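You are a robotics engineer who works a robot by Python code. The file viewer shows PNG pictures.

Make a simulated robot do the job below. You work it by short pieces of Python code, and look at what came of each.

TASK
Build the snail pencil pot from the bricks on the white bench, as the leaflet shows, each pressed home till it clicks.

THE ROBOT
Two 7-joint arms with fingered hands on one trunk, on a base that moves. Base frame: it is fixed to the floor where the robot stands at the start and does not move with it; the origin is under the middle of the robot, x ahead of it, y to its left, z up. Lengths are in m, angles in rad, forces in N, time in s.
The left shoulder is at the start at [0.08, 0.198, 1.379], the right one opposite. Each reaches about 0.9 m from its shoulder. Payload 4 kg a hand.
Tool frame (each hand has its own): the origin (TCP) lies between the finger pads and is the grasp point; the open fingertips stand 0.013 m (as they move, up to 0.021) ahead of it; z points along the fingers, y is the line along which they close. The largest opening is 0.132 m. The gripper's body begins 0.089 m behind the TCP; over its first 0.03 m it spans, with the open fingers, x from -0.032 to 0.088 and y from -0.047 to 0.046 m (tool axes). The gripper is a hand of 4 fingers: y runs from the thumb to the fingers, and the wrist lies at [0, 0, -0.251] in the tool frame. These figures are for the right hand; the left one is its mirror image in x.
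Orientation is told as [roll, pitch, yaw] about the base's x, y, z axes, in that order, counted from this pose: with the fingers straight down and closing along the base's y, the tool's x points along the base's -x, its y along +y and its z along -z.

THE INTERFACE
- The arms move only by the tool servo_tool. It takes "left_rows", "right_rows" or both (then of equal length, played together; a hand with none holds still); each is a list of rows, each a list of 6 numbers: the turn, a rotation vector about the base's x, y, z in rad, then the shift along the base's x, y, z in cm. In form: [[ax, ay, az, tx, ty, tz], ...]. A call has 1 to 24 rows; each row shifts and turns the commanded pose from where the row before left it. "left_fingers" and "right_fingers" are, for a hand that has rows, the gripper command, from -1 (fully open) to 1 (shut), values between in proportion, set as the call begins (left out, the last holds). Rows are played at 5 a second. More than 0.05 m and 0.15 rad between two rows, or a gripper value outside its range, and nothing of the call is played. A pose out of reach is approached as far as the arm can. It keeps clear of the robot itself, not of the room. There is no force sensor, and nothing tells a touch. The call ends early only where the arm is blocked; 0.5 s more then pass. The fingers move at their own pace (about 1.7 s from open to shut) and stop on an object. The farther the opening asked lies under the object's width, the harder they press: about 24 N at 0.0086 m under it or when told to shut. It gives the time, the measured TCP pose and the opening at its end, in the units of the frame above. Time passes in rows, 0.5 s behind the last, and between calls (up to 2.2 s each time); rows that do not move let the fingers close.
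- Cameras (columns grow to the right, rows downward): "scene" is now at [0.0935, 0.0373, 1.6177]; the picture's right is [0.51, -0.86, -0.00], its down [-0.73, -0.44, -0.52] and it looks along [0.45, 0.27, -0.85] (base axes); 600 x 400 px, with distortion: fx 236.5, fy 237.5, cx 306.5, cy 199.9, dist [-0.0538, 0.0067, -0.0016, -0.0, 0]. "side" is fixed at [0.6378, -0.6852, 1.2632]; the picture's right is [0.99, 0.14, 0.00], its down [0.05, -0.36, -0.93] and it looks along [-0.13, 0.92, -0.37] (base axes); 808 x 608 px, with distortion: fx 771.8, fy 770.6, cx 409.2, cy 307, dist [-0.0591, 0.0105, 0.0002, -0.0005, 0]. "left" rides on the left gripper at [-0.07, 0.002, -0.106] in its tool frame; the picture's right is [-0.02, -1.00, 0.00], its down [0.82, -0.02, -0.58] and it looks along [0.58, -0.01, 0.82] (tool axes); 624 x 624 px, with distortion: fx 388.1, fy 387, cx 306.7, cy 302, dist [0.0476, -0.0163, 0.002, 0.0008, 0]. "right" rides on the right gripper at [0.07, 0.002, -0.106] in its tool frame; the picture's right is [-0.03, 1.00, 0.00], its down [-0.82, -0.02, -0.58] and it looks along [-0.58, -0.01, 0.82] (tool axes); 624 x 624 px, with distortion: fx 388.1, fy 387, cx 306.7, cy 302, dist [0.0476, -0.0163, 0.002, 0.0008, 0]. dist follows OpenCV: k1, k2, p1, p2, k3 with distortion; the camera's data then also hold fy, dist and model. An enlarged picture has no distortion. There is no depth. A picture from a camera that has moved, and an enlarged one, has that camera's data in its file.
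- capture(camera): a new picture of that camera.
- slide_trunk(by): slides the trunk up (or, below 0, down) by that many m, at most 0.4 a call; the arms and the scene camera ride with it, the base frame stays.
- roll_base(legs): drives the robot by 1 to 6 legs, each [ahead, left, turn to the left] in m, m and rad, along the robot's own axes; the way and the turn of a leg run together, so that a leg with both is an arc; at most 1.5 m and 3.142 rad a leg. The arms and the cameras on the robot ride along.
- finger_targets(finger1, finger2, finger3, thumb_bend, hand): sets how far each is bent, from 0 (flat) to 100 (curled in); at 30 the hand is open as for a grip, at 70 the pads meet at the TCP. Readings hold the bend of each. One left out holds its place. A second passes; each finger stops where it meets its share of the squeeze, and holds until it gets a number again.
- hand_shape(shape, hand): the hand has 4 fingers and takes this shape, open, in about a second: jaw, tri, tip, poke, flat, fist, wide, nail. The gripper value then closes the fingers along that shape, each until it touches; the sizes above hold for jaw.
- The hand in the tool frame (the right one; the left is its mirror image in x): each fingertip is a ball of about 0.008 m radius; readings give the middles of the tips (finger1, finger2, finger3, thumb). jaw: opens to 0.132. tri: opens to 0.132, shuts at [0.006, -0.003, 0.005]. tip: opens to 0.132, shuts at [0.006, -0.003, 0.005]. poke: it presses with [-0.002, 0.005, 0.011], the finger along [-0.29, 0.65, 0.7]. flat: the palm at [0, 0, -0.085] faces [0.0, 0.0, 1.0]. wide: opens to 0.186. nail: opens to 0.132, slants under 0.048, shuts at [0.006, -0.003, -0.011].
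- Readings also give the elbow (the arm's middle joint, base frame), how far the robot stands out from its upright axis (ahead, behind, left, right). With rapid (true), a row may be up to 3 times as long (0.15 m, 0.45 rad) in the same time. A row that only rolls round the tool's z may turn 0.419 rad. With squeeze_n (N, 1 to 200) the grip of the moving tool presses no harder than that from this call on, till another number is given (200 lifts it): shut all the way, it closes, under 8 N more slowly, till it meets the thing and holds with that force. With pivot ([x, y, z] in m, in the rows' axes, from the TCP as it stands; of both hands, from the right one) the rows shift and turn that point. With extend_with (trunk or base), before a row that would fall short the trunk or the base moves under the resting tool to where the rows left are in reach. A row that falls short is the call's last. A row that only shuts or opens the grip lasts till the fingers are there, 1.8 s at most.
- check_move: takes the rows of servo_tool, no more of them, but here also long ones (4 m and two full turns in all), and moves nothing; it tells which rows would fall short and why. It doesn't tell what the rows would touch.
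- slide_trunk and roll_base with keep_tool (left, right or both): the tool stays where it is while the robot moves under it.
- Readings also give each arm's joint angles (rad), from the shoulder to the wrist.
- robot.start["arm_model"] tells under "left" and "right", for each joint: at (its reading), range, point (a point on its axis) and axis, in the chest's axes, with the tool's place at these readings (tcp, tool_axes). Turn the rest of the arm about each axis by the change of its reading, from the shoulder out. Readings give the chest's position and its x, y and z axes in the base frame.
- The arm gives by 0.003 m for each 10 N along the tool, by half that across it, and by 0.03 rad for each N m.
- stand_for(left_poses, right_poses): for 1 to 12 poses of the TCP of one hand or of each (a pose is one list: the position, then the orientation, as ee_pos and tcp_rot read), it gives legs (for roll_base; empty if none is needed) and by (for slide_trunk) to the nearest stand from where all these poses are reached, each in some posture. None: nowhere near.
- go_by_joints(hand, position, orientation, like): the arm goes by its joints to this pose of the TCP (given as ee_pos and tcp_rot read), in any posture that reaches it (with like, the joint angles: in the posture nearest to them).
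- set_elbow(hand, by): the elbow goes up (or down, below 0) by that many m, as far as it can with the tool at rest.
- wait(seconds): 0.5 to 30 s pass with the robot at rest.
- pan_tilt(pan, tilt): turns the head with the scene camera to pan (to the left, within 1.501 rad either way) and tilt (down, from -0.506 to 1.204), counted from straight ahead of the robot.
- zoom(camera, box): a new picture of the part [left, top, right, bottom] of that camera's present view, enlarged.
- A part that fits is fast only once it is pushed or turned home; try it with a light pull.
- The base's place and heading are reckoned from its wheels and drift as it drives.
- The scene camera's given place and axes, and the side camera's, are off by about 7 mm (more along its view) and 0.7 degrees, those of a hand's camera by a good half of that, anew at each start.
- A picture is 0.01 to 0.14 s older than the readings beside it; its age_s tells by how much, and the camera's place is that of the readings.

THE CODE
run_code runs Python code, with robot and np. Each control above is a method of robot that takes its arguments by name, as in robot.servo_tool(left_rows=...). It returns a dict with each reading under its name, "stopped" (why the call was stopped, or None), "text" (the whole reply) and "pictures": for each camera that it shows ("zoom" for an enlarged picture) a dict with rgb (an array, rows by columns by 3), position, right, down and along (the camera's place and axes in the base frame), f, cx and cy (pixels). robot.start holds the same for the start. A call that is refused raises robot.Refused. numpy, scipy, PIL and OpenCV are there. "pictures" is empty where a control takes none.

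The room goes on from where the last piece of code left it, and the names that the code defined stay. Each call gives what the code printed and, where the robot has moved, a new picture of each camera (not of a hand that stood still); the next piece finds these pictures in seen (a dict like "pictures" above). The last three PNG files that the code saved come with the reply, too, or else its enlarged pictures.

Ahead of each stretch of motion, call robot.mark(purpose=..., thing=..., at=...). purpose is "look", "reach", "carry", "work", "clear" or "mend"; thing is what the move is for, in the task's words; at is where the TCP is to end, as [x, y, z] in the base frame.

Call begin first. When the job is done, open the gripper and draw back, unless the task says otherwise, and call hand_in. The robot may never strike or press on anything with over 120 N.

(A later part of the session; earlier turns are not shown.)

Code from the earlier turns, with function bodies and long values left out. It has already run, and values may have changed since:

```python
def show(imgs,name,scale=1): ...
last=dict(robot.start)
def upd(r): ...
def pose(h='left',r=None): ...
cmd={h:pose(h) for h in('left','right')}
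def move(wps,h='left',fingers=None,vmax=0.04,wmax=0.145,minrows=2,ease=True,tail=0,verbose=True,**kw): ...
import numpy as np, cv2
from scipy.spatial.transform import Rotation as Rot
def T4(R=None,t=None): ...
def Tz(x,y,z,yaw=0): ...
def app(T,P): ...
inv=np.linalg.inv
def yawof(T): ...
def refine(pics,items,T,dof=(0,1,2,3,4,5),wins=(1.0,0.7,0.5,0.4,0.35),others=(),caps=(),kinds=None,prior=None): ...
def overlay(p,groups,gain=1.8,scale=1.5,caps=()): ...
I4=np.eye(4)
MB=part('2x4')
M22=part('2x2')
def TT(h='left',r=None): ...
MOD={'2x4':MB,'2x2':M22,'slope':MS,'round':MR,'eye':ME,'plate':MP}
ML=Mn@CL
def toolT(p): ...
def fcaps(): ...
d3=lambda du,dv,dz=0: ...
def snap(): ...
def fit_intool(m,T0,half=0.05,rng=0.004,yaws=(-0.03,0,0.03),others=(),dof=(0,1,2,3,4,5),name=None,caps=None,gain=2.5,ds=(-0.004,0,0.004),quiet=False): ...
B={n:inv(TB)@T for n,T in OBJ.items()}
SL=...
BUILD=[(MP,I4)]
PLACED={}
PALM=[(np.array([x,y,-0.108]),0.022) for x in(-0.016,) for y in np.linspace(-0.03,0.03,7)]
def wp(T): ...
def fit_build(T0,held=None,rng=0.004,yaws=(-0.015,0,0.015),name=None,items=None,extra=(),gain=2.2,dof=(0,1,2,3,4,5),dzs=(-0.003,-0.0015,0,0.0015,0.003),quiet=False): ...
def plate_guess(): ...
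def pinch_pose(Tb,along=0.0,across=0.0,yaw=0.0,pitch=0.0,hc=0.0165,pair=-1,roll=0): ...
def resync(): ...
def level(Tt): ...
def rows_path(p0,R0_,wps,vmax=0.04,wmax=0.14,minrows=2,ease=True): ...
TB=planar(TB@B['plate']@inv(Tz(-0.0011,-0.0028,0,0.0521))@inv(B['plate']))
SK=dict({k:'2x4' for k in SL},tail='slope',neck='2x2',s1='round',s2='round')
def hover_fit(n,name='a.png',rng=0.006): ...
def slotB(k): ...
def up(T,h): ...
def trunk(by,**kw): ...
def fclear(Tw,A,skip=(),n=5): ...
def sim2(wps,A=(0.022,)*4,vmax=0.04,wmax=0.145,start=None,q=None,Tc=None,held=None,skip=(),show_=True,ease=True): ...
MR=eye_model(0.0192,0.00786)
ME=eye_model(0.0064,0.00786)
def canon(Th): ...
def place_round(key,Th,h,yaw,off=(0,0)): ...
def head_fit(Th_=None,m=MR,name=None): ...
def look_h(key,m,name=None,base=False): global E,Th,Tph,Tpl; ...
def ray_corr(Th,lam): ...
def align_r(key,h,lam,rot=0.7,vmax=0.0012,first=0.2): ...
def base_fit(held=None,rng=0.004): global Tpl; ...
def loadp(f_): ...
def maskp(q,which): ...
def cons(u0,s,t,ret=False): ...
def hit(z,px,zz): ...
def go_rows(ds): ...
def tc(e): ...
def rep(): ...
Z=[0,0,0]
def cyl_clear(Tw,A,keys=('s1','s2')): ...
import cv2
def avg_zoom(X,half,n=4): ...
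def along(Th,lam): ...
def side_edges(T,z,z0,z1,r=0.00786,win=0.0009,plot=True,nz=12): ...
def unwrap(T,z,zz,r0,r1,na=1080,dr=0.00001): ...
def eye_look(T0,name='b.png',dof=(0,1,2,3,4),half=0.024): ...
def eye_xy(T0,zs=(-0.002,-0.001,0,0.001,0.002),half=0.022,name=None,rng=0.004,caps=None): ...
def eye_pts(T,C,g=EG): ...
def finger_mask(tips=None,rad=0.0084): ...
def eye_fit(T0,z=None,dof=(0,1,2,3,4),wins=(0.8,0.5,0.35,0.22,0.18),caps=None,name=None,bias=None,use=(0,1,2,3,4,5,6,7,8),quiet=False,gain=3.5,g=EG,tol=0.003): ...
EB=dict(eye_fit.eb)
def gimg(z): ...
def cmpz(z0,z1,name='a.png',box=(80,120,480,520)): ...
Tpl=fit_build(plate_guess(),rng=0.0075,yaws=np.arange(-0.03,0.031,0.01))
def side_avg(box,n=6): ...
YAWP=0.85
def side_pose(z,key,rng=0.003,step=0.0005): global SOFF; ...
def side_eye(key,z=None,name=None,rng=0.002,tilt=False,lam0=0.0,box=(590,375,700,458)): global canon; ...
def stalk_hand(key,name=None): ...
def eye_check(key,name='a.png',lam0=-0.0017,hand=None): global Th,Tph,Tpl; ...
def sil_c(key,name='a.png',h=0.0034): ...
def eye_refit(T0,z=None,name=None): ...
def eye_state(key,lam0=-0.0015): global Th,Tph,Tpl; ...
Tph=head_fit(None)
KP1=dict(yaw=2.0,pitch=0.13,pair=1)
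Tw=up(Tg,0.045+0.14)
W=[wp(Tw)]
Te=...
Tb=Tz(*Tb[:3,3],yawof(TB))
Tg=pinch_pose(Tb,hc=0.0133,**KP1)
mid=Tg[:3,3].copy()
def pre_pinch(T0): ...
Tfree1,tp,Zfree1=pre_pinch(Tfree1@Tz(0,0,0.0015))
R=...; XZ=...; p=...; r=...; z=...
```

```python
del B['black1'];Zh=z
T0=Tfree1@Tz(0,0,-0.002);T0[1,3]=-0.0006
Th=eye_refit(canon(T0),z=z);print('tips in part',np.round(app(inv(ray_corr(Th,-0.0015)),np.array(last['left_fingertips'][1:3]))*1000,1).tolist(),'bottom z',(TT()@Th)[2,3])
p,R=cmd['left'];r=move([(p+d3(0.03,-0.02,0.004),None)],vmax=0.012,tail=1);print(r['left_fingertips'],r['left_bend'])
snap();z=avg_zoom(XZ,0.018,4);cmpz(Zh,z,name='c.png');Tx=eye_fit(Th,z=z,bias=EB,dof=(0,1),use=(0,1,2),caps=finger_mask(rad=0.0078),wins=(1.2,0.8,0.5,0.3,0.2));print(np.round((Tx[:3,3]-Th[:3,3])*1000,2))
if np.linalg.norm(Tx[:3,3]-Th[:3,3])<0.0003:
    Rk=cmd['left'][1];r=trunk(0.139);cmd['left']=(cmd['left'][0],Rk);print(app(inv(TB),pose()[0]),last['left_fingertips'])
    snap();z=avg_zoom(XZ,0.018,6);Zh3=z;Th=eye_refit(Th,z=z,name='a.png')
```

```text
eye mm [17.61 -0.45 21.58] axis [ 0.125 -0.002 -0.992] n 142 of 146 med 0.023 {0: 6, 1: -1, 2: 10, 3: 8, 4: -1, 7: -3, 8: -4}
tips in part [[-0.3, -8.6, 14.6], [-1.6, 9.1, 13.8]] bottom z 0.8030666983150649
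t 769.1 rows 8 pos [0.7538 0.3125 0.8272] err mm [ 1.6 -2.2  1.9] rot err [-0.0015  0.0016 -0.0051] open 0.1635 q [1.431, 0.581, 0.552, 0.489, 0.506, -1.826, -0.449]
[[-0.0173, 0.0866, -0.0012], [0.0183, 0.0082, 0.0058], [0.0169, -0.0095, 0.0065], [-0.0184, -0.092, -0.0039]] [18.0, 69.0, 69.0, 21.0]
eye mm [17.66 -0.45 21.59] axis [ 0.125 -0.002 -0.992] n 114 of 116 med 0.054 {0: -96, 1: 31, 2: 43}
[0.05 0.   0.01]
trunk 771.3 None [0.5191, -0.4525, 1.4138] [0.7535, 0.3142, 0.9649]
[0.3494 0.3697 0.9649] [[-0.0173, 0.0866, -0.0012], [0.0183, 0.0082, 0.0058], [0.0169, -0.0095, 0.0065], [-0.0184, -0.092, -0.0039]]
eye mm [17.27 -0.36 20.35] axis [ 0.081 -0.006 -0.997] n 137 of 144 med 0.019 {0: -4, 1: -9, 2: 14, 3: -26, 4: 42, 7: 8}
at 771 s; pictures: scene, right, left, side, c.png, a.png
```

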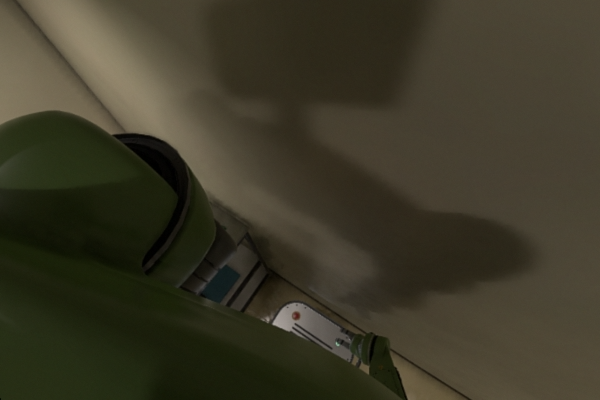

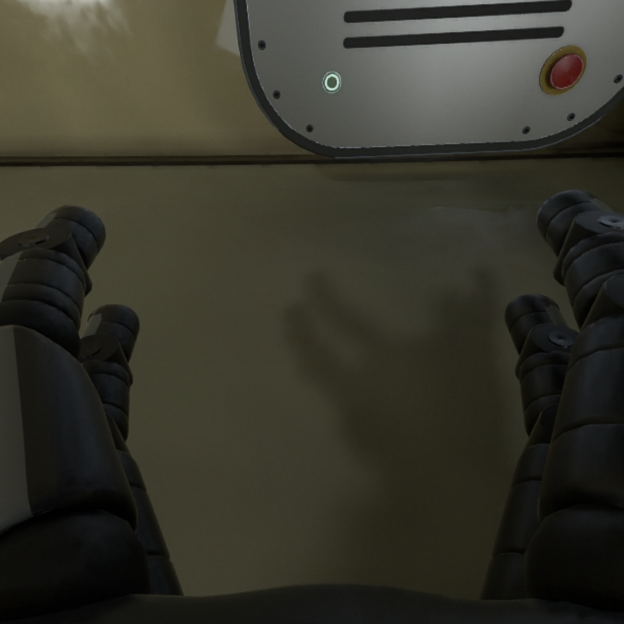

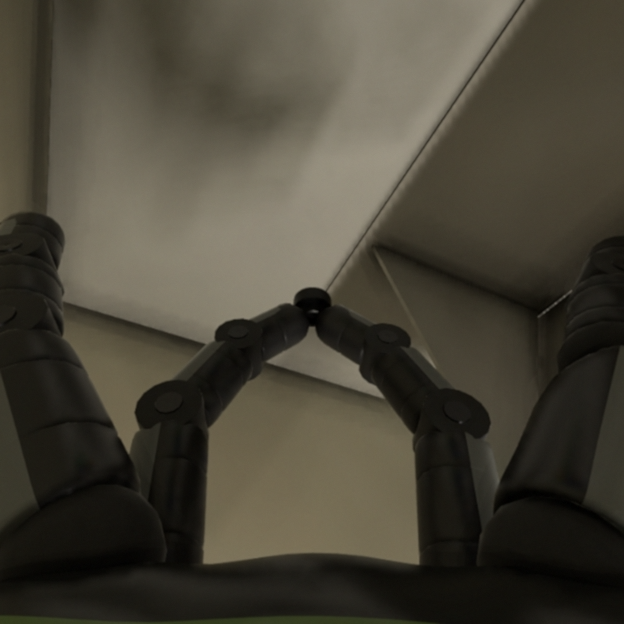

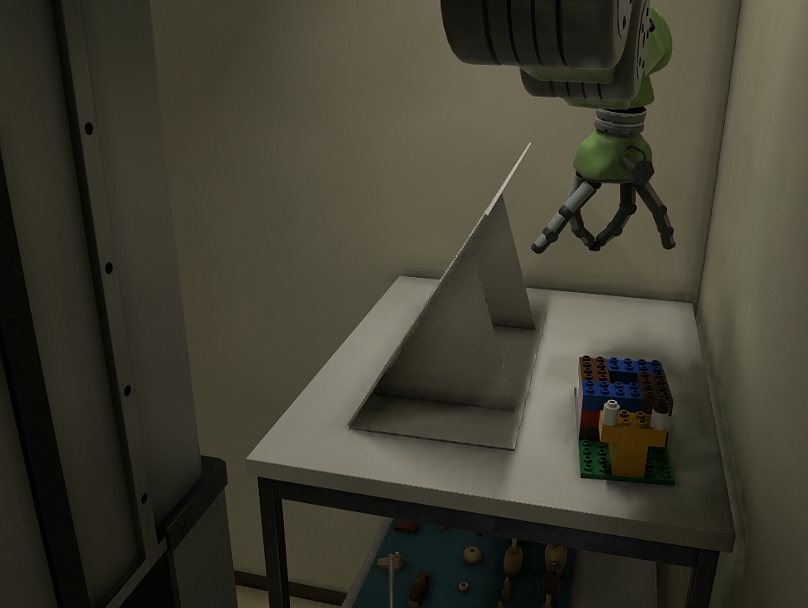

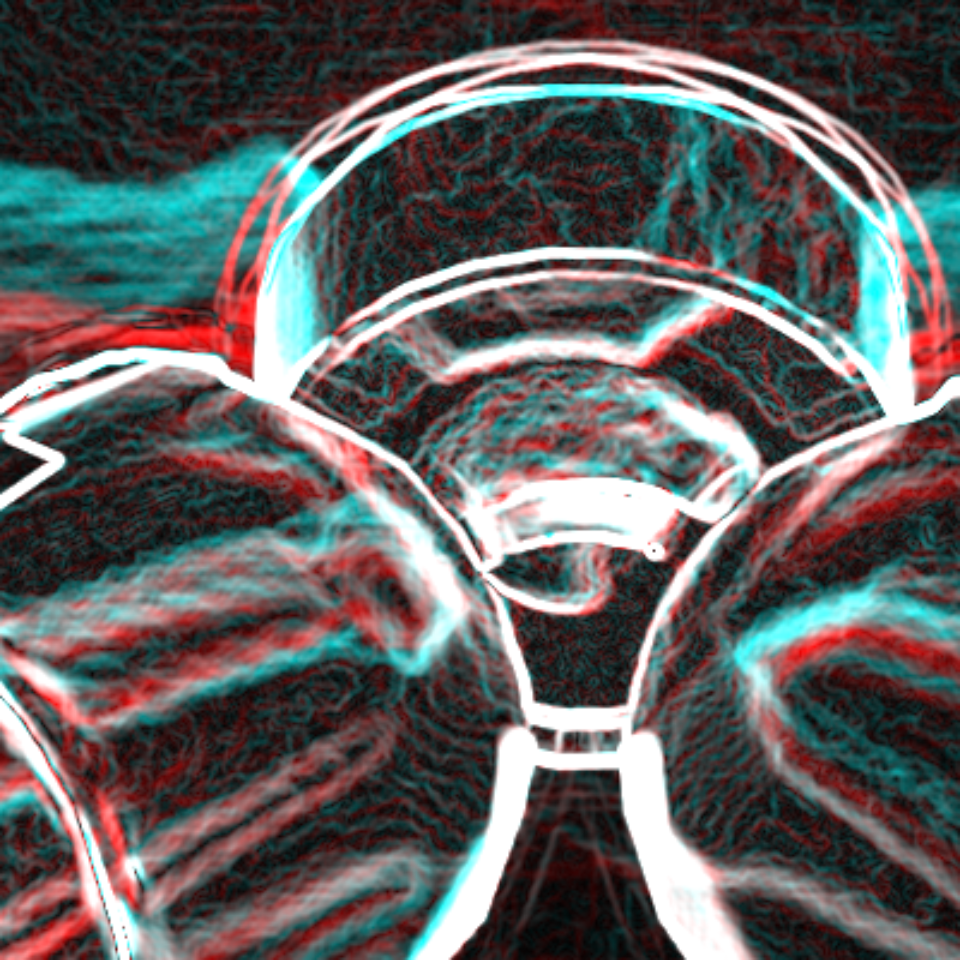

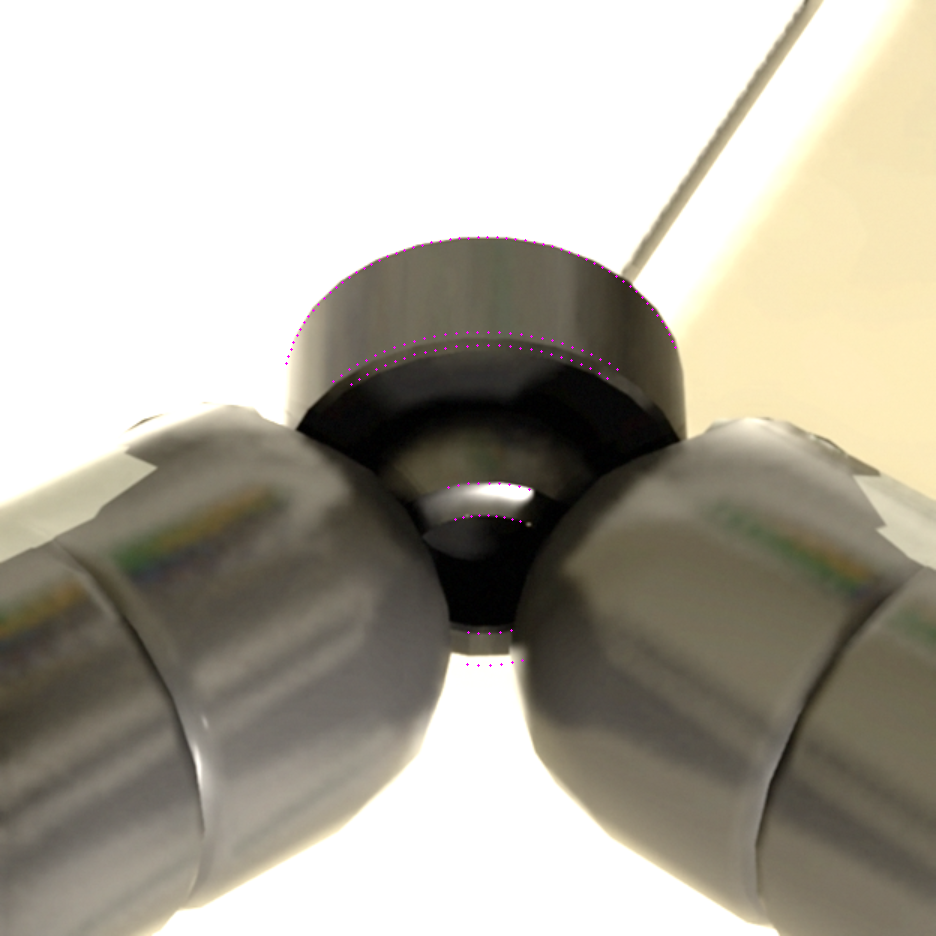

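```python
ax=np.array([0.115,-0.004,-0.9934]);ax/=np.linalg.norm(ax);x=np.array([1.,0,0])-ax*ax[0];x/=np.linalg.norm(x)
T0=T4(np.c_[x,np.cross(ax,x),ax],np.array([0.01755,-0.00042,0.0213]))
Th=eye_fit(T0,z=Zh3,bias=EB,dof=(0,1),caps=finger_mask(rad=0.0078),wins=(0.4,0.25,0.18))
resync();Tht=ray_corr(Th,-0.0015);Tp=place_round('e1',Tht,0.012,YAWP)
Tm=up(Tp,0.016);Tm[:3,3]+=d3(0,0.025);W=[wp(Tm),wp(Tp)];A4=(0.088,0.009,0.009,0.092)
sim2(W,A=A4,vmax=0.035,wmax=0.12,held=Tht)
rows,_,_=rows_path(*cmd['left'],W+[wp(up(Tp,-0.017))],0.035,0.12);t_=robot.check_move(left_rows=rows)['text'];print(t_[:300]);fclear(up(Tp,-0.014),A4,skip=('s1',))
```

```text
eye mm [17.57 -0.4  21.3 ] axis [ 0.115 -0.004 -0.993] n 144 of 146 med 0.053 {0: -88, 1: 13, 2: 37, 3: 30, 4: 42, 7: -83, 8: -95}
0 [0.349 0.363 0.964] q [ 1.43  0.54  0.58  0.52 -1.85 -0.46] e0 arm w/l 93 114 hand w/l 60 66 k 136 part gap 174 z 0.947 
1 [0.35  0.346 0.962] q [ 1.43  0.43  0.66  0.59 -1.9  -0.5 ] e0 arm w/l 94 105 hand w/l 58 65 k 129 part gap 161 z 0.944 
2 [0.352 0.319 0.959] q [ 1.42  0.27  0.75  0.7  -1.97 -0.58] e0 arm w/l 95 94 hand w/l 55 64 i 116 part gap 138 z 0.941 
3 [0.354 0.291 0.955] q [ 1.42  0.13  0.83  0.81 -2.02 -0.66] e0 arm w/l 97 88 hand w/l 54 64 i 89 part gap 113 z 0.937 
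4 [0.355 0.263 0.952] q [ 1.42  0.    0.89  0.91 -2.06 -0.74] e0 arm w/l 99 89 hand w/l 54 64 i 70 part gap 90 z 0.934 
5 [0.357 0.235 0.948] q [ 1.41 -0.12  0.93  1.   -2.09 -0.82] e0 arm w/l 100 96 hand w/l 55 53 i 64 part gap 71 z 0.930 
6 [0.359 0.208 0.944] q [ 1.4  -0.23  0.96  1.1  -2.12 -0.91] e0 arm w/l 102 98 hand w/l 57 41 j 61 part gap 59 z 0.927 
7 [0.36  0.18  0.941] q [ 1.4  -0.34  0.98  1.2  -2.14 -1.  ] e0 arm w/l 103 100 hand w/l 60 35 e2 56 part gap 56 z 0.923 
8 [0.362 0.152 0.937] q [ 1.39 -0.43  0.99  1.29 -2.15 -1.09] e0 arm w/l 105 105 hand w/l 64 36 e2 31 part gap 52 z 0.919 
9 [0.364 0.125 0.934] q [ 1.38 -0.53  0.99  1.38 -2.16 -1.19] e0 arm w/l 106 109 hand w/l 69 45 e2 25 part gap 48 z 0.916 
10 [0.365 0.097 0.93 ] q [ 1.37 -0.62  0.99  1.47 -2.16 -1.28] e0 arm w/l 107 111 hand w/l 74 59 e2 39 part gap 42 z 0.912 
11 [0.366 0.078 0.926] q [ 1.36 -0.67  0.97  1.53 -2.14 -1.34] e0 arm w/l 107 111 hand w/l 78 70 s1 28 part gap 25 z 0.908 
12 [0.366 0.066 0.918] q [ 1.35 -0.71  0.95  1.57 -2.11 -1.36] e0 arm w/l 107 109 hand w/l 78 78 s1 20 part gap 14 z 0.900 
13 [0.366 0.059 0.914] q [ 1.35 -0.72  0.94  1.58 -2.09 -1.37] e0 arm w/l 107 108 hand w/l 78 83 s1 16 part gap 9 z 0.896 
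14 [0.366 0.056 0.912] q [ 1.34 -0.73  0.93  1.59 -2.08 -1.37] e0 arm w/l 107 108 hand w/l 78 85 s1 14 part gap 8 z 0.894 
every row is in reach
left fingertips at the last pose, as now bent (base frame): [[0.773, -0.077, 0.894], [0.749, 0.005, 0.892], [0.738, 0.019, 0.892], [0.655, 0.057, 0.898]]
hand clearance mm {'head': 19.1, 'e2': 22.5, 's2': 25.1, 'neck': 38.3, 'l': 48.4}
at 771 s; pictures: scene, side
```

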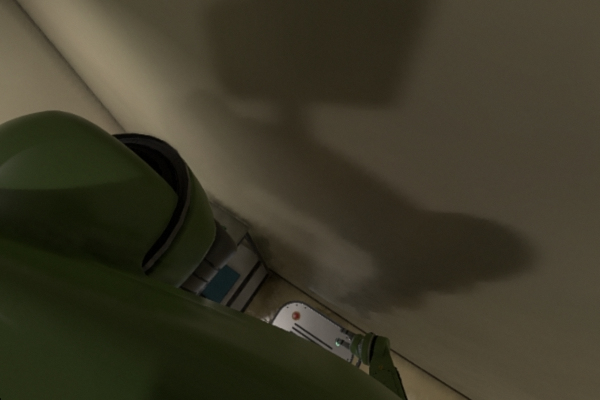

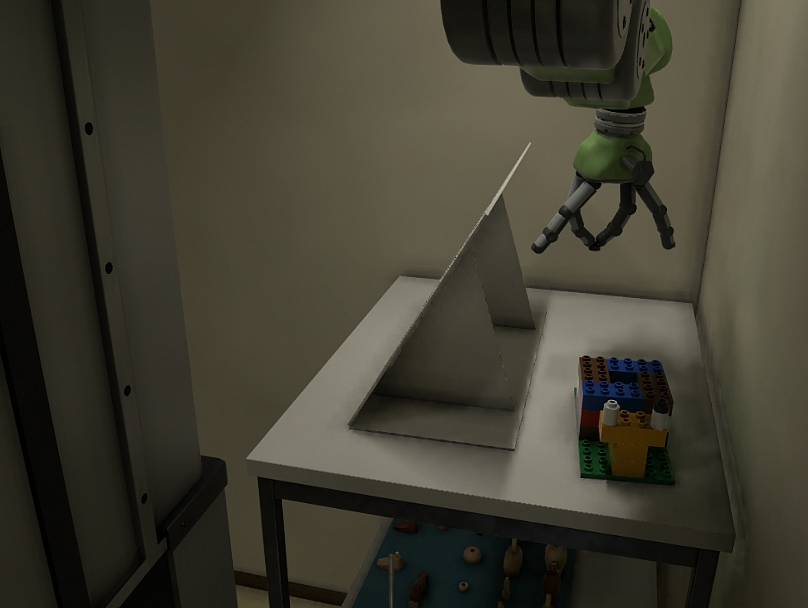

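```python
robot.mark(purpose='carry',thing='second black round plate (eye)',at=[float(x) for x in place_round('e1',Tht,0.0,YAWP)[:3,3]])
r=move(W,vmax=0.035,wmax=0.12,tail=3);print(r['left_fingertips'])
snap();base_fit(held=(ME,Th))
SBOX=(575,375,685,458)
def eye_check(key,name='a.png',lam0=-0.0015,hand=None,refit=False,rng=0.003):
    global Tph,Th,Tpl
    snap();z=avg_zoom(XZ,0.018,4)
    if refit:Th=eye_refit(Th,z=z)
    else:
        Tx=eye_fit(Th,z=z,bias=EB,dof=(0,1),use=(0,1,2,3,4),caps=finger_mask(rad=0.0078),wins=(0.8,0.5,0.3,0.2),quiet=True);mv=(Tx[:3,3]-Th[:3,3]);Th=Tx
        print('eye moved in hand mm',np.round(mv*1000,2),last['left_fingertips'][1:3],{k:int(v*1000) for k,v in eye_fit.eb.items()})
    ex=[k for k in('head','neck','s1','s2','e1','e2') if k in PLACED]
    Tpl=fit_build(plate_guess(),held=(ME,Th),rng=0.003,quiet=True,yaws=(0,),dzs=(-0.0015,0,0.0015),items=[it for it in BUILD if not any(it[1] is SL[k] for k in ex)],extra=[(MOD[SK[k]],plate_guess()@SL[k]) for k in ex])
    Tph=head_fit(Th,ME);Eh=inv(Tph)@Th;t,c=tc(None);print('hand-only mm',np.round((Eh[:3,3]-SL[key][:3,3])*1000,2),'tilt t %.3f c %.3f'%(Eh[:3,2]@t,Eh[:3,2]@c))
    if hand:
        z=avg_zoom(app(Th,[0,0,-0.001]),0.022,3);show(cv2.resize(np.clip(255*(z['rgb']/255.*2.0)**0.8,0,255).astype(np.uint8),None,fx=1.4,fy=1.4),hand)
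    return side_eye(key,name=name,lam0=lam0,box=SBOX,tilt=True,rng=rng)
e1_,lam=eye_check('e1',hand='b.png',rng=0.005);stalk_hand('e1')
```

```text
t 775.2 rows 18 pos [ 0.7289 -0.0005  0.9134] err mm [ 0.  -1.6  1.2] rot err [-0.0011 -0.0033  0.0003] open 0.1635 q [1.346, -0.78, 1.005, 1.543, 0.745, -2.049, -1.388]
[[-0.0173, 0.0866, -0.0012], [0.0183, 0.0082, 0.0058], [0.0169, -0.0095, 0.0065], [-0.0184, -0.092, -0.0039]]
build fit: moved mm [-0.52 -0.48 -0.51] rot [-0.0011 -0.0059  0.0002] 1.64 4 3498 3579 0.104   <<< POOR
plate at [0.3926 0.161 ] -1.4667 z 0.7978
eye moved in hand mm [-0.11  0.05 -0.01] [[0.0183, 0.0082, 0.0058], [0.0169, -0.0095, 0.0065]] {0: -43, 1: 20, 2: 33, 3: -7, 4: 51}
head vs slot mm [-0.16  0.21  0.11] axis [ 0.0094 -0.      1.    ] 295 305 0.044
hand-only mm [ 1.82  0.93 12.04] tilt t -0.000 c -0.006
side: shift [3.7 5.6] 0.68 523 578 0.064 rot vs FK [-0.0018  0.0111  0.0065]
eye axis by side [-0.004 -0.003  1.   ]
side eye n 83 med 0.024 {0: -1, 1: 10, 5: 23} stalk off 0.06 seen off (right,up) [-0.99  0.15] per mm [ 0.4  -0.42] lam by right -2.45 by up -0.36 both -1.36
=> offset XYh [ 2.47  0.28 13.05] t -1.47 c 2.00 | by right only [ 2.98 -0.24 13.86]
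eye mm [16.7  -2.39 39.76] axis [ 0.115  0.002 -0.993] n 116 of 128 med 0.038 {1: 15, 2: 14, 5: 25, 6: 18}
stalk top vs head fit: t 0.82 c -0.03
at 775 s; pictures: scene, left, side, b.png, a.png
```

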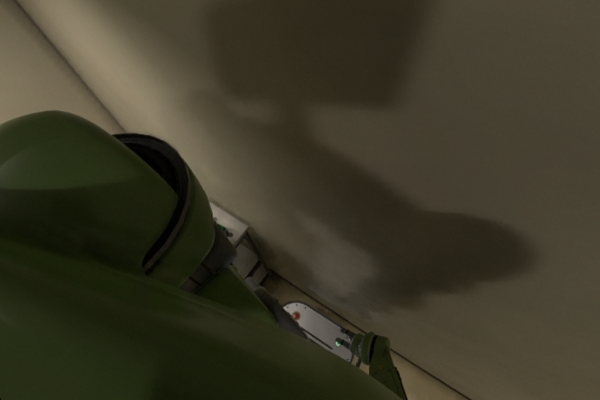

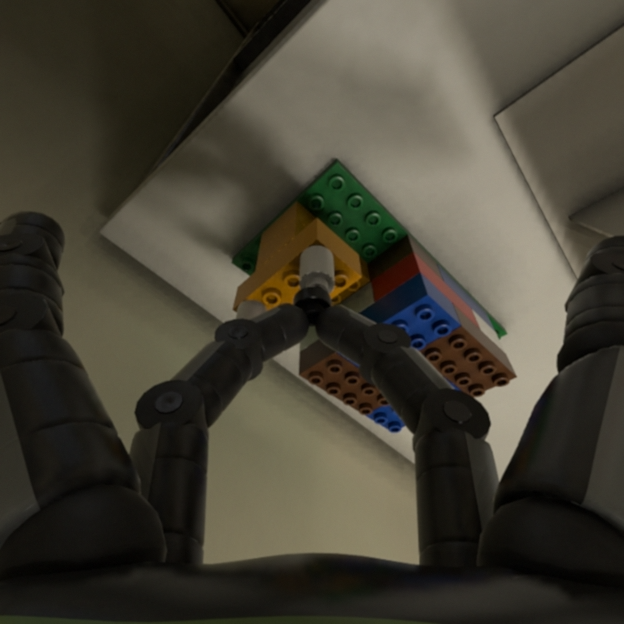

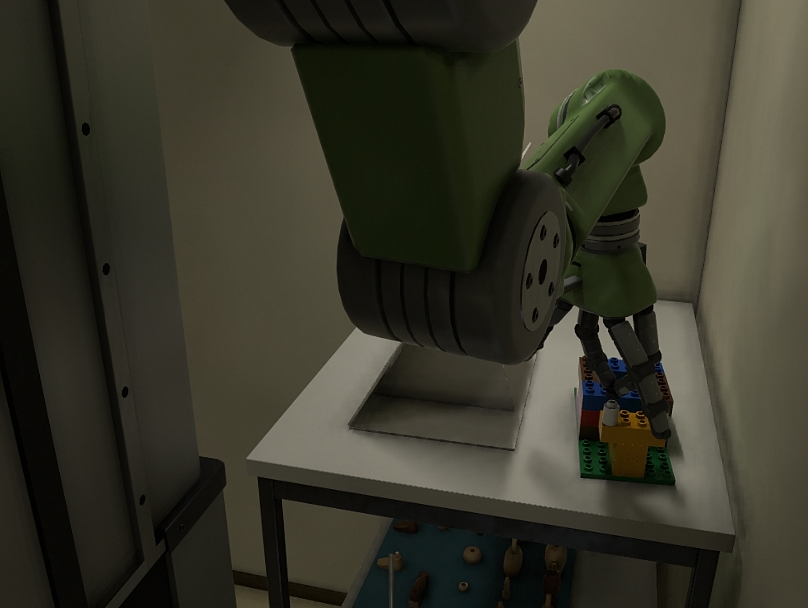

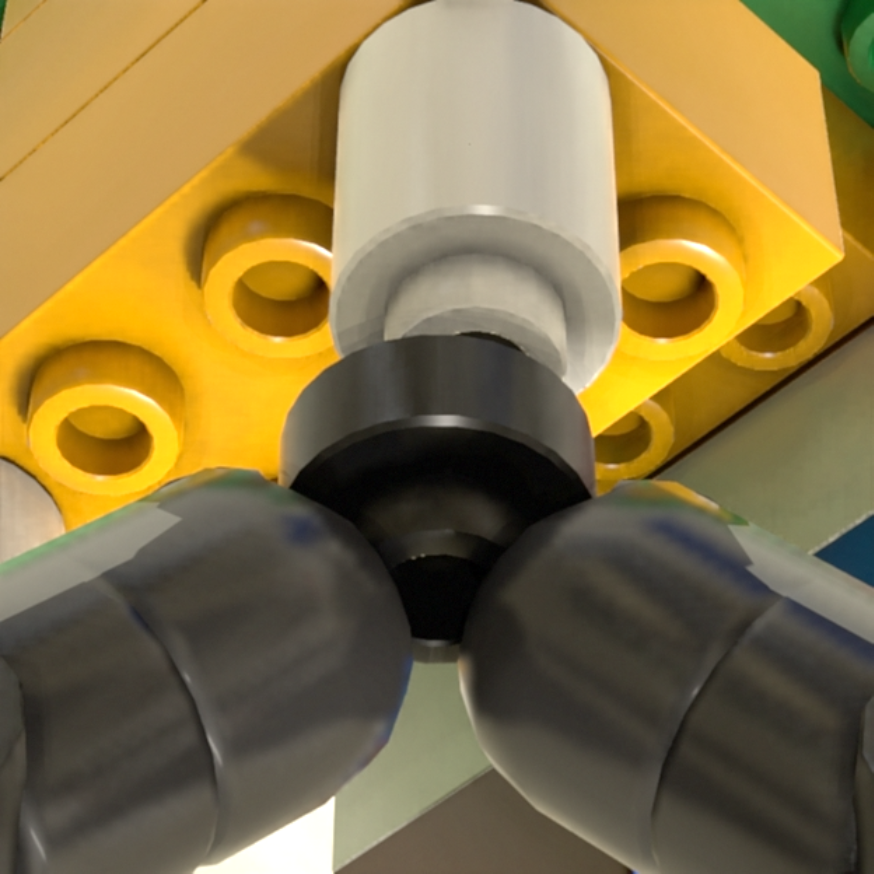

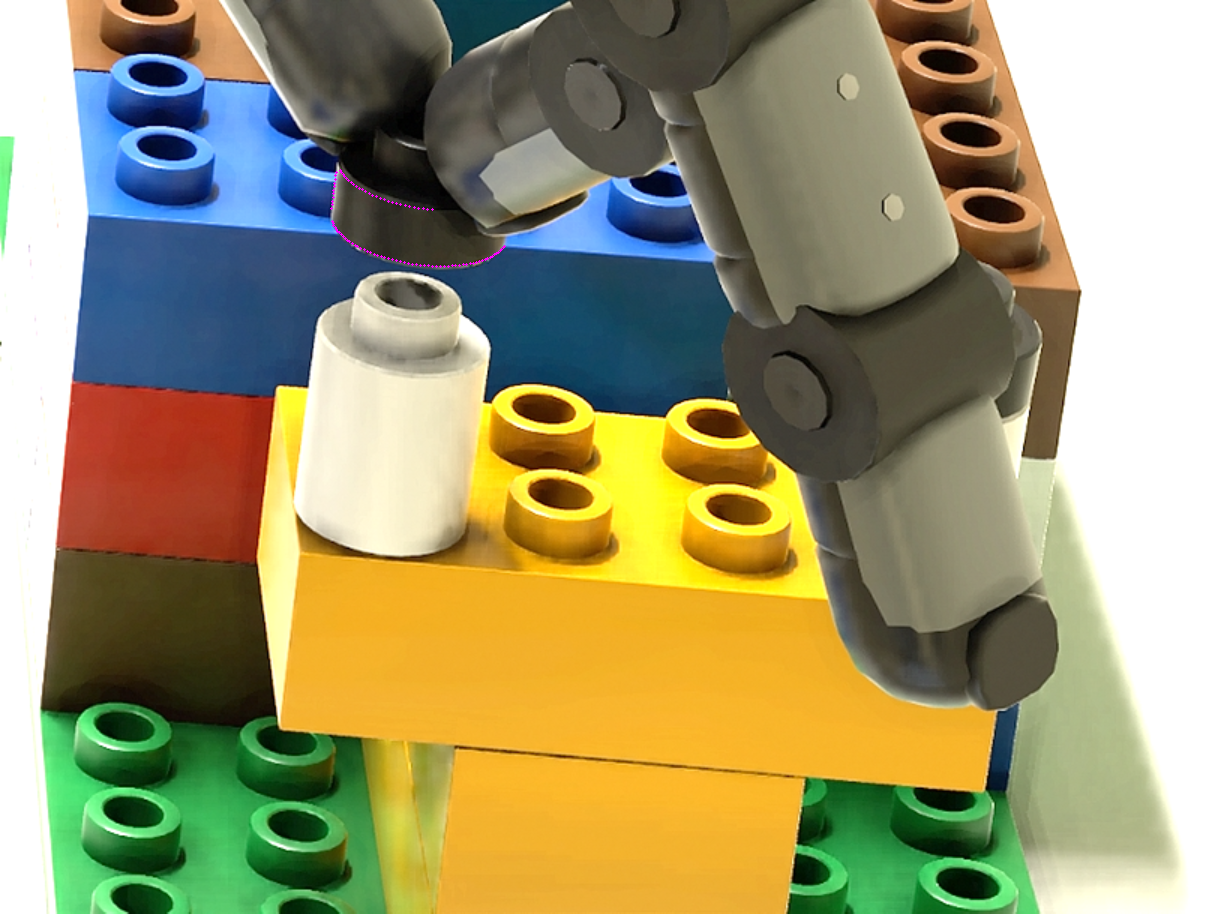

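```python
z=avg_zoom(app(Tph@SL['s1'],[0,0,0.008]),0.03,4)
items=[(MB,SL['head']),(MR,SL['s1']),(M22,SL['neck'])]
show(overlay(z,[(items,Tph),([(ME,I4)],Th)],gain=1.7,scale=1.6,caps=[]),'a.png')
zs_=side_avg((585,385,655,438),8);T1,items,caps=side_pose(side_avg(SBOX,6),'e1')
show(overlay(zs_,[(items,T1)],gain=1.8,scale=1.5,caps=[]),'b.png')
stalk_hand('e1','c.png')
```

```text
side: shift [3.6 5.4] 0.66 523 577 0.065 rot vs FK [-0.0017  0.0111  0.0064]
eye mm [16.71 -2.39 39.77] axis [ 0.115  0.002 -0.993] n 120 of 128 med 0.041 {1: 5, 2: 14, 5: 30, 6: 19}
stalk top vs head fit: t 0.83 c -0.03
at 775 s; pictures: a.png, b.png, c.png
```

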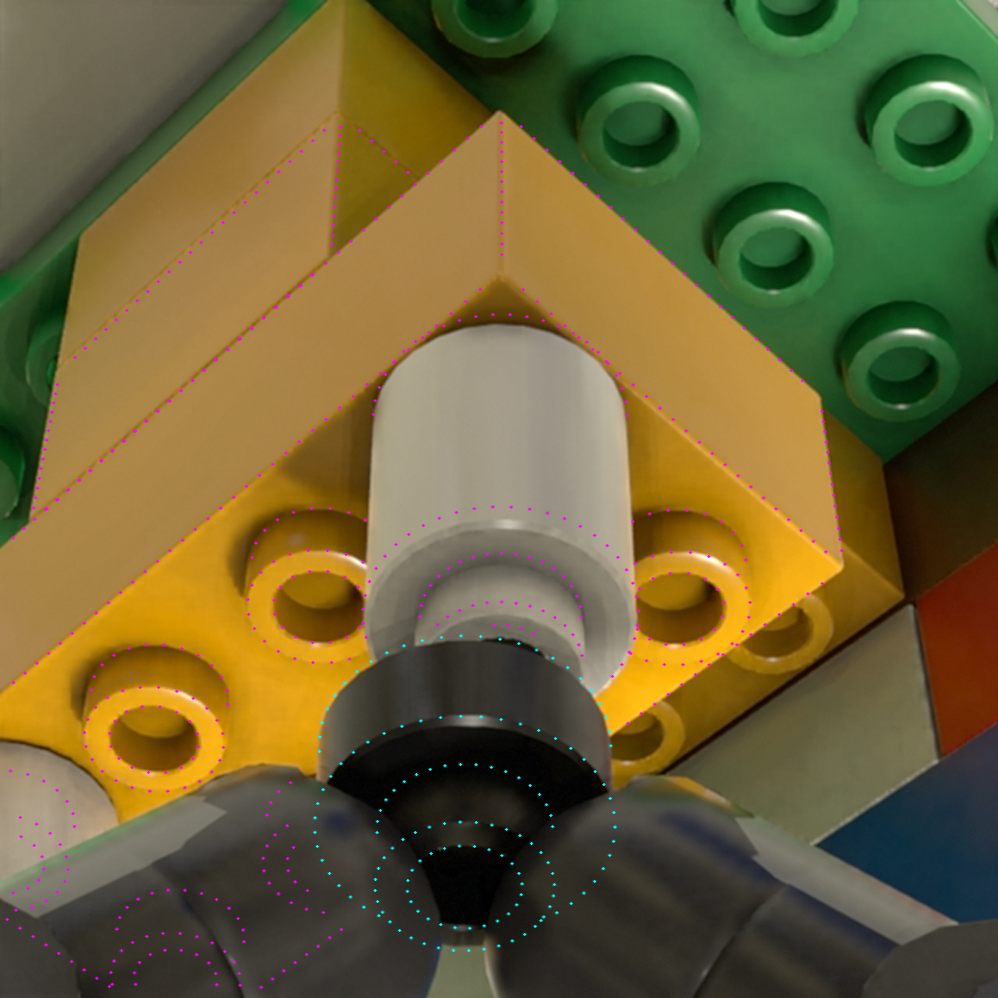

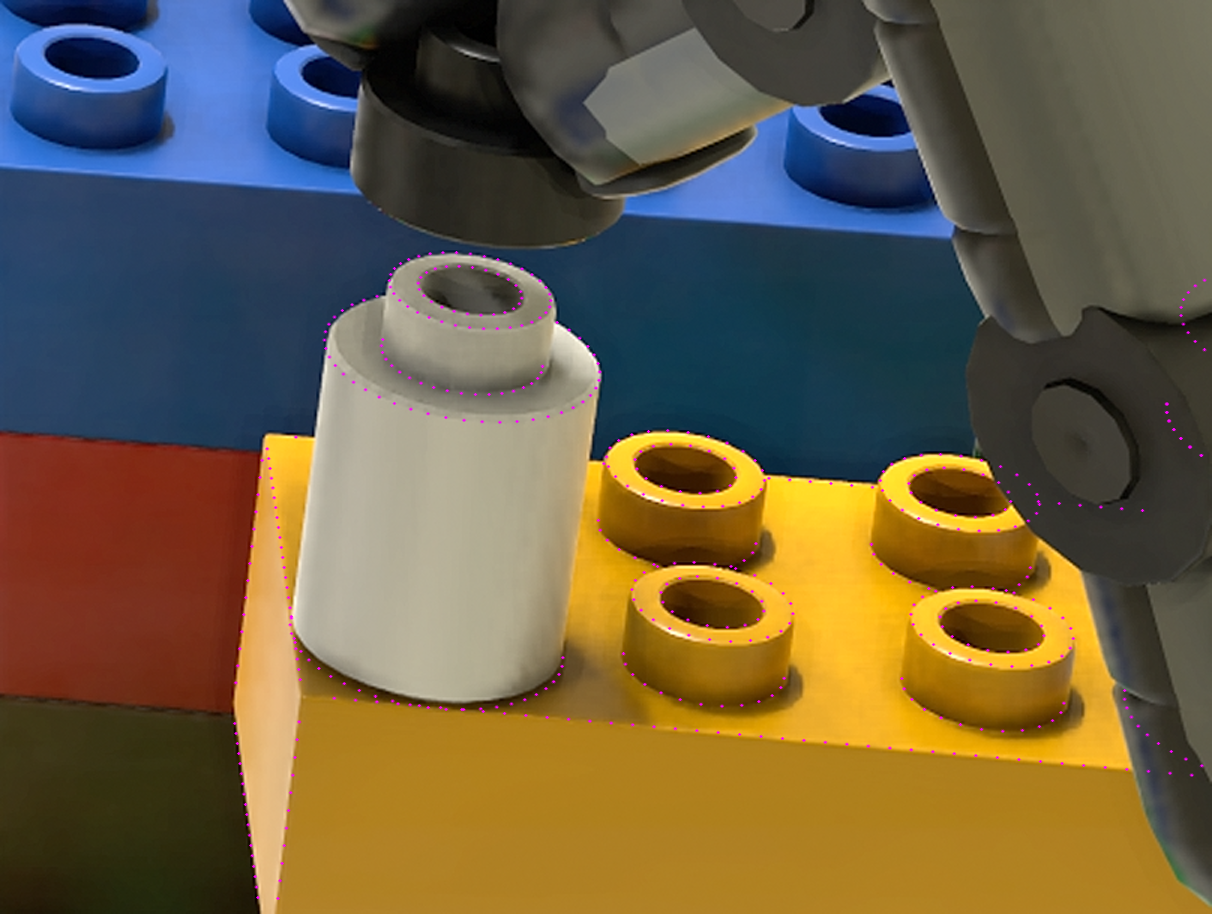

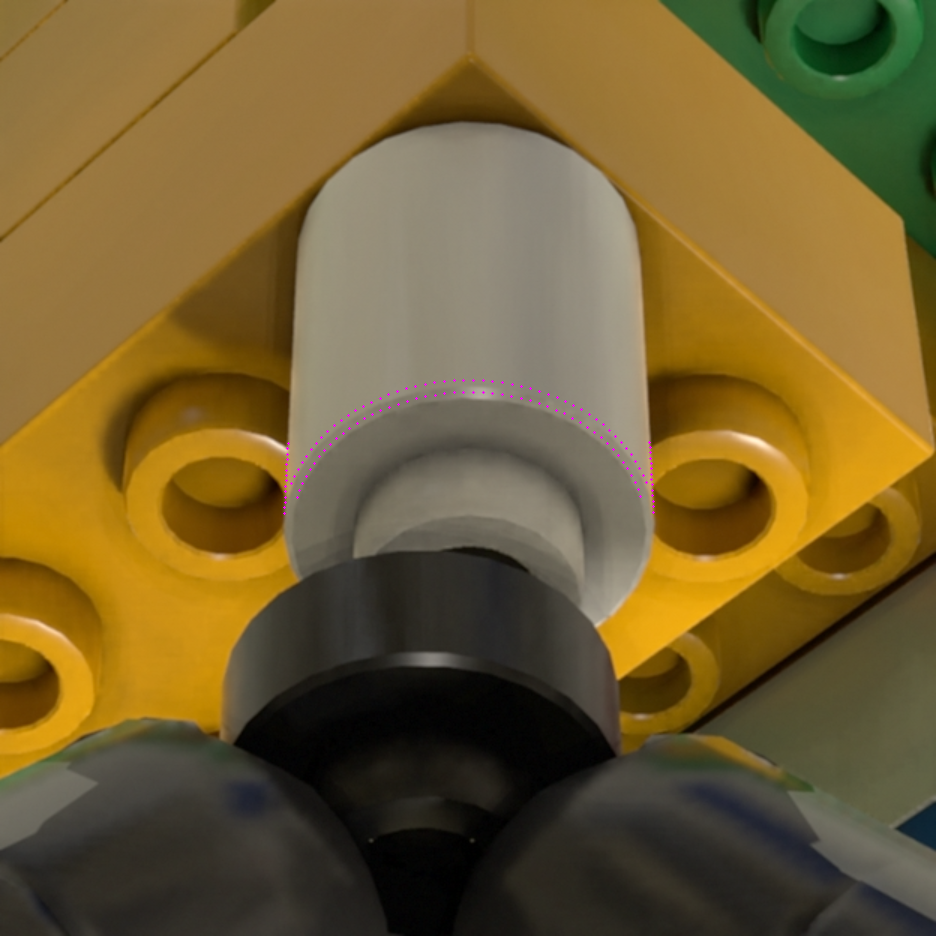

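```python
def stalk_views(key,z=None,name=None):
    """the stalk's top and foot against the head alone, in both cameras"""
    global canon
    sk='s'+key[1];z=z or side_avg(SBOX,8);T1,items,caps=side_pose(z,key);C=np.array(z['position'])
    pot=[it for it in BUILD if any(it[1] is SL[k] for k in('head','neck'))]
    T1,inf=refine(z,pot,T1,others=[(MOD[SK[k]],T1@SL[k]) for k in PLACED if k in('s1','s2','e1','e2')],caps=caps,wins=(0.5,0.35,0.3),dof=(0,1,2))
    d=app(T1,SL[key][:3,3])-C;d/=np.linalg.norm(d);a=np.cross(d,[0,0,1]);a/=np.linalg.norm(a);b=np.cross(a,d);out={}
    def face(T,C):
        c=app(inv(T),C);return T@Tz(0,0,0,np.arctan2(c[1],c[0]))
    cn=canon;canon=lambda T:T
    try:
        for nm,T0,use in(('top',T1@SL[key]@Tz(0,0,-0.0064),(1,2,5,6)),('stud',T1@SL[key]@Tz(0,0,-0.0064),(3,4,7,8)),('foot',T1@SL[sk],(0,5,6))):
            T0=face(T0,C);T2=eye_fit(T0,z=z,dof=(1,2),caps=[],use=use,wins=(0.6,0.4,0.3,0.2),quiet=True,name=name if nm=='stud' else None,gain=1.8);dd=T2[:3,3]-T0[:3,3];out[nm]=np.array([dd@a,dd@b]);print('side',nm,np.round(out[nm]*1000,2),eye_fit.n,round(eye_fit.med,3))
        zh=avg_zoom(app(Tph@SL[sk],[0,0,0.012]),0.022,4);Ch=ML[:3,3];d=app(Tph,SL[key][:3,3])-Ch;d/=np.linalg.norm(d);a=np.cross(d,Tph[:3,2]);a/=np.linalg.norm(a);b=np.cross(a,d)
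        cp=finger_mask()+[(app(Th,[0,0,h]),0.0084) for h in(0.004,0.005)]+[(app(Th,[0.0025*np.cos(q),0.0025*np.sin(q),0.003]),0.006) for q in np.arange(0,6.3,0.5)]
        for nm,T0,use in(('top',Tph@SL[key]@Tz(0,0,-0.0064+0.0006),(1,2,5,6)),('foot',Tph@SL[sk],(0,5,6))):
            T0=face(T0,Ch);T2=eye_fit(T0,z=zh,dof=(1,2),caps=cp,use=use,wins=(0.6,0.4,0.3,0.2),quiet=True,tol=0.0);dd=T2[:3,3]-T0[:3,3]+(0.0006*Tph[:3,2] if nm=='top' else 0);print('hand',nm,np.round(np.array([dd@a,dd@b])*1000,2),eye_fit.n,round(eye_fit.med,3),{k:int(v*1000) for k,v in eye_fit.eb.items()})
    finally:canon=cn
    return out
stalk_views('e1',name='a.png')
# head with the whole build for the lean
z=avg_zoom(app(Tph@SL['head'],[0,0,0.005]),0.055,3);ex=[k for k in('s1','s2','e2')]
its=[it for it in BUILD if not any(it[1] is SL[k] for k in ex)]
Tx,inf=refine(z,its,Tph,others=[(ME,Th)]+[(MOD[SK[k]],Tph@SL[k]) for k in ex],caps=fcaps()+PALM,wins=(0.8,0.6,0.45,0.35),dof=(0,1,2,3,4,5));print(inf['n'],inf['med'],'slot moves',np.round((inv(Tph)@Tx@SL['e1'])[:3,3]*1000-SL['e1'][:3,3]*1000,2),np.round((inv(Tph)@Tx)[:3,2],4))
```

```text
side: shift [3.7 5.6] 0.68 525 578 0.064 rot vs FK [-0.0017  0.0111  0.0063]
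side top [0.11 0.37] 120 0.022
side stud [0.15 0.09] 70 0.019
side foot [-0.03  0.25] 86 0.02
hand top [0.03 0.96] 124 0.018 {1: -4, 2: -4, 5: -19, 6: -38}
hand foot [0.03 0.46] 88 0.01 {0: 4, 5: -9, 6: -28}
1377 0.103 slot moves [0.11 0.02 0.23] [-0.0088  0.0035  1.    ]
at 775 s; pictures: a.png
```

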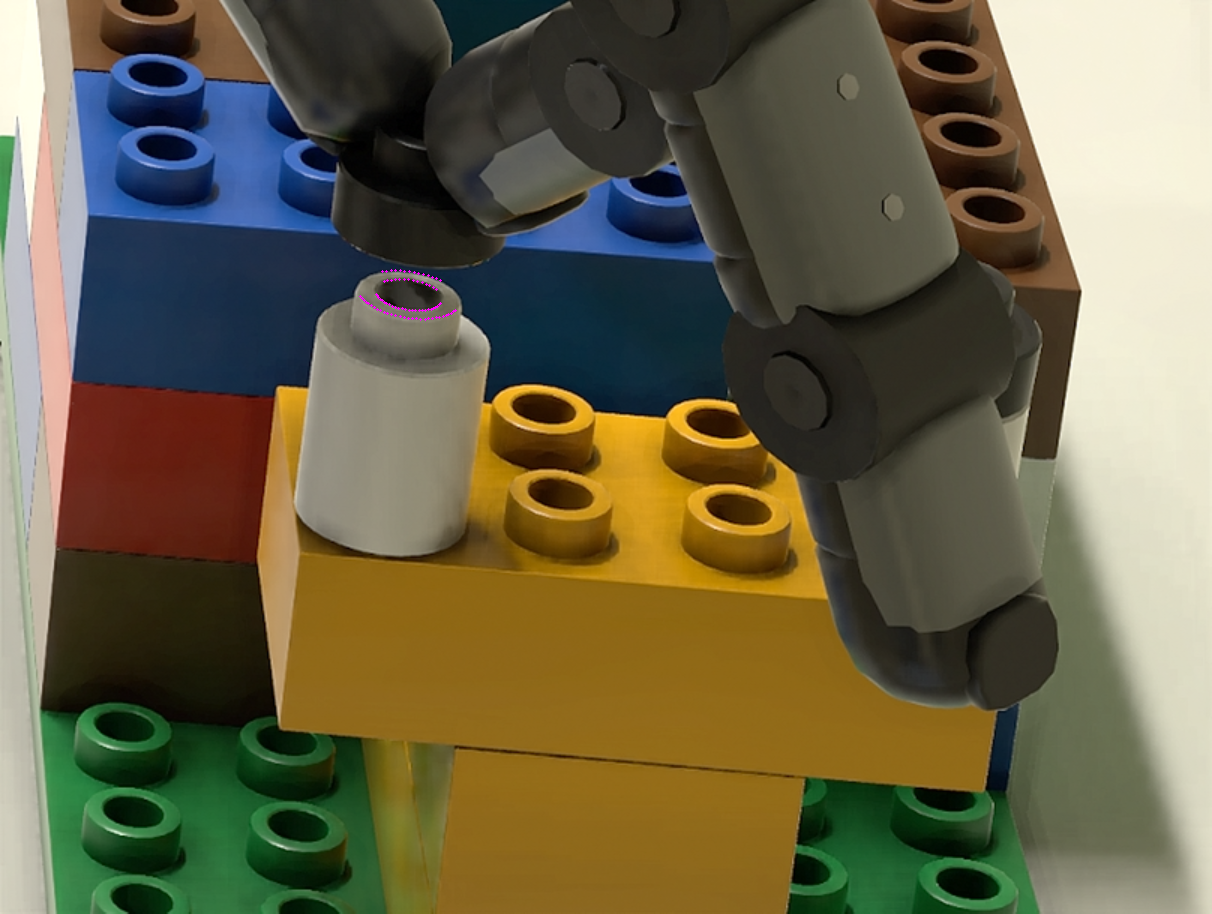

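```python
D=np.array([-2.35,0.15,-7.2])/1000
go_rows([list(D*[0.5,0.5,0.15]),list(D*[0.5,0.5,0.25]),list(D*[0,0,0.25]),list(D*[0,0,0.2]),list(D*[0,0,0.15]),Z,Z,Z])
e1_,lam=eye_check('e1',hand='b.png');sil_c('e1','c.png')
```

```text
t 777.4 err mm [-0.5 -1.3  0.7]
eye moved in hand mm [-0.  0. -0.] [[0.0183, 0.0082, 0.0058], [0.0169, -0.0095, 0.0065]] {0: -51, 1: 14, 2: 36, 3: -10, 4: 48}
head vs slot mm [-0.17  0.21  0.07] axis [ 0.0087 -0.0004  1.    ] 283 292 0.046
hand-only mm [-1.17  0.52  4.37] tilt t -0.000 c -0.006
side: shift [3.6 5.7] 0.59 448 516 0.071 rot vs FK [-0.0004  0.0098  0.0064]
eye axis by side [-0.003  0.003  1.   ]
side eye n 85 med 0.030 {0: 10, 1: -19, 5: -3} stalk off 0.10 seen off (right,up) [-0.9  0.2] per mm [ 0.4  -0.41] lam by right -2.22 by up -0.48 both -1.33
=> offset XYh [-0.54 -0.11  5.35] t 0.29 c -0.47 | by right only [-0.12 -0.54  6.01]
at 777 s; pictures: scene, left, side, b.png, a.png, c.png
```

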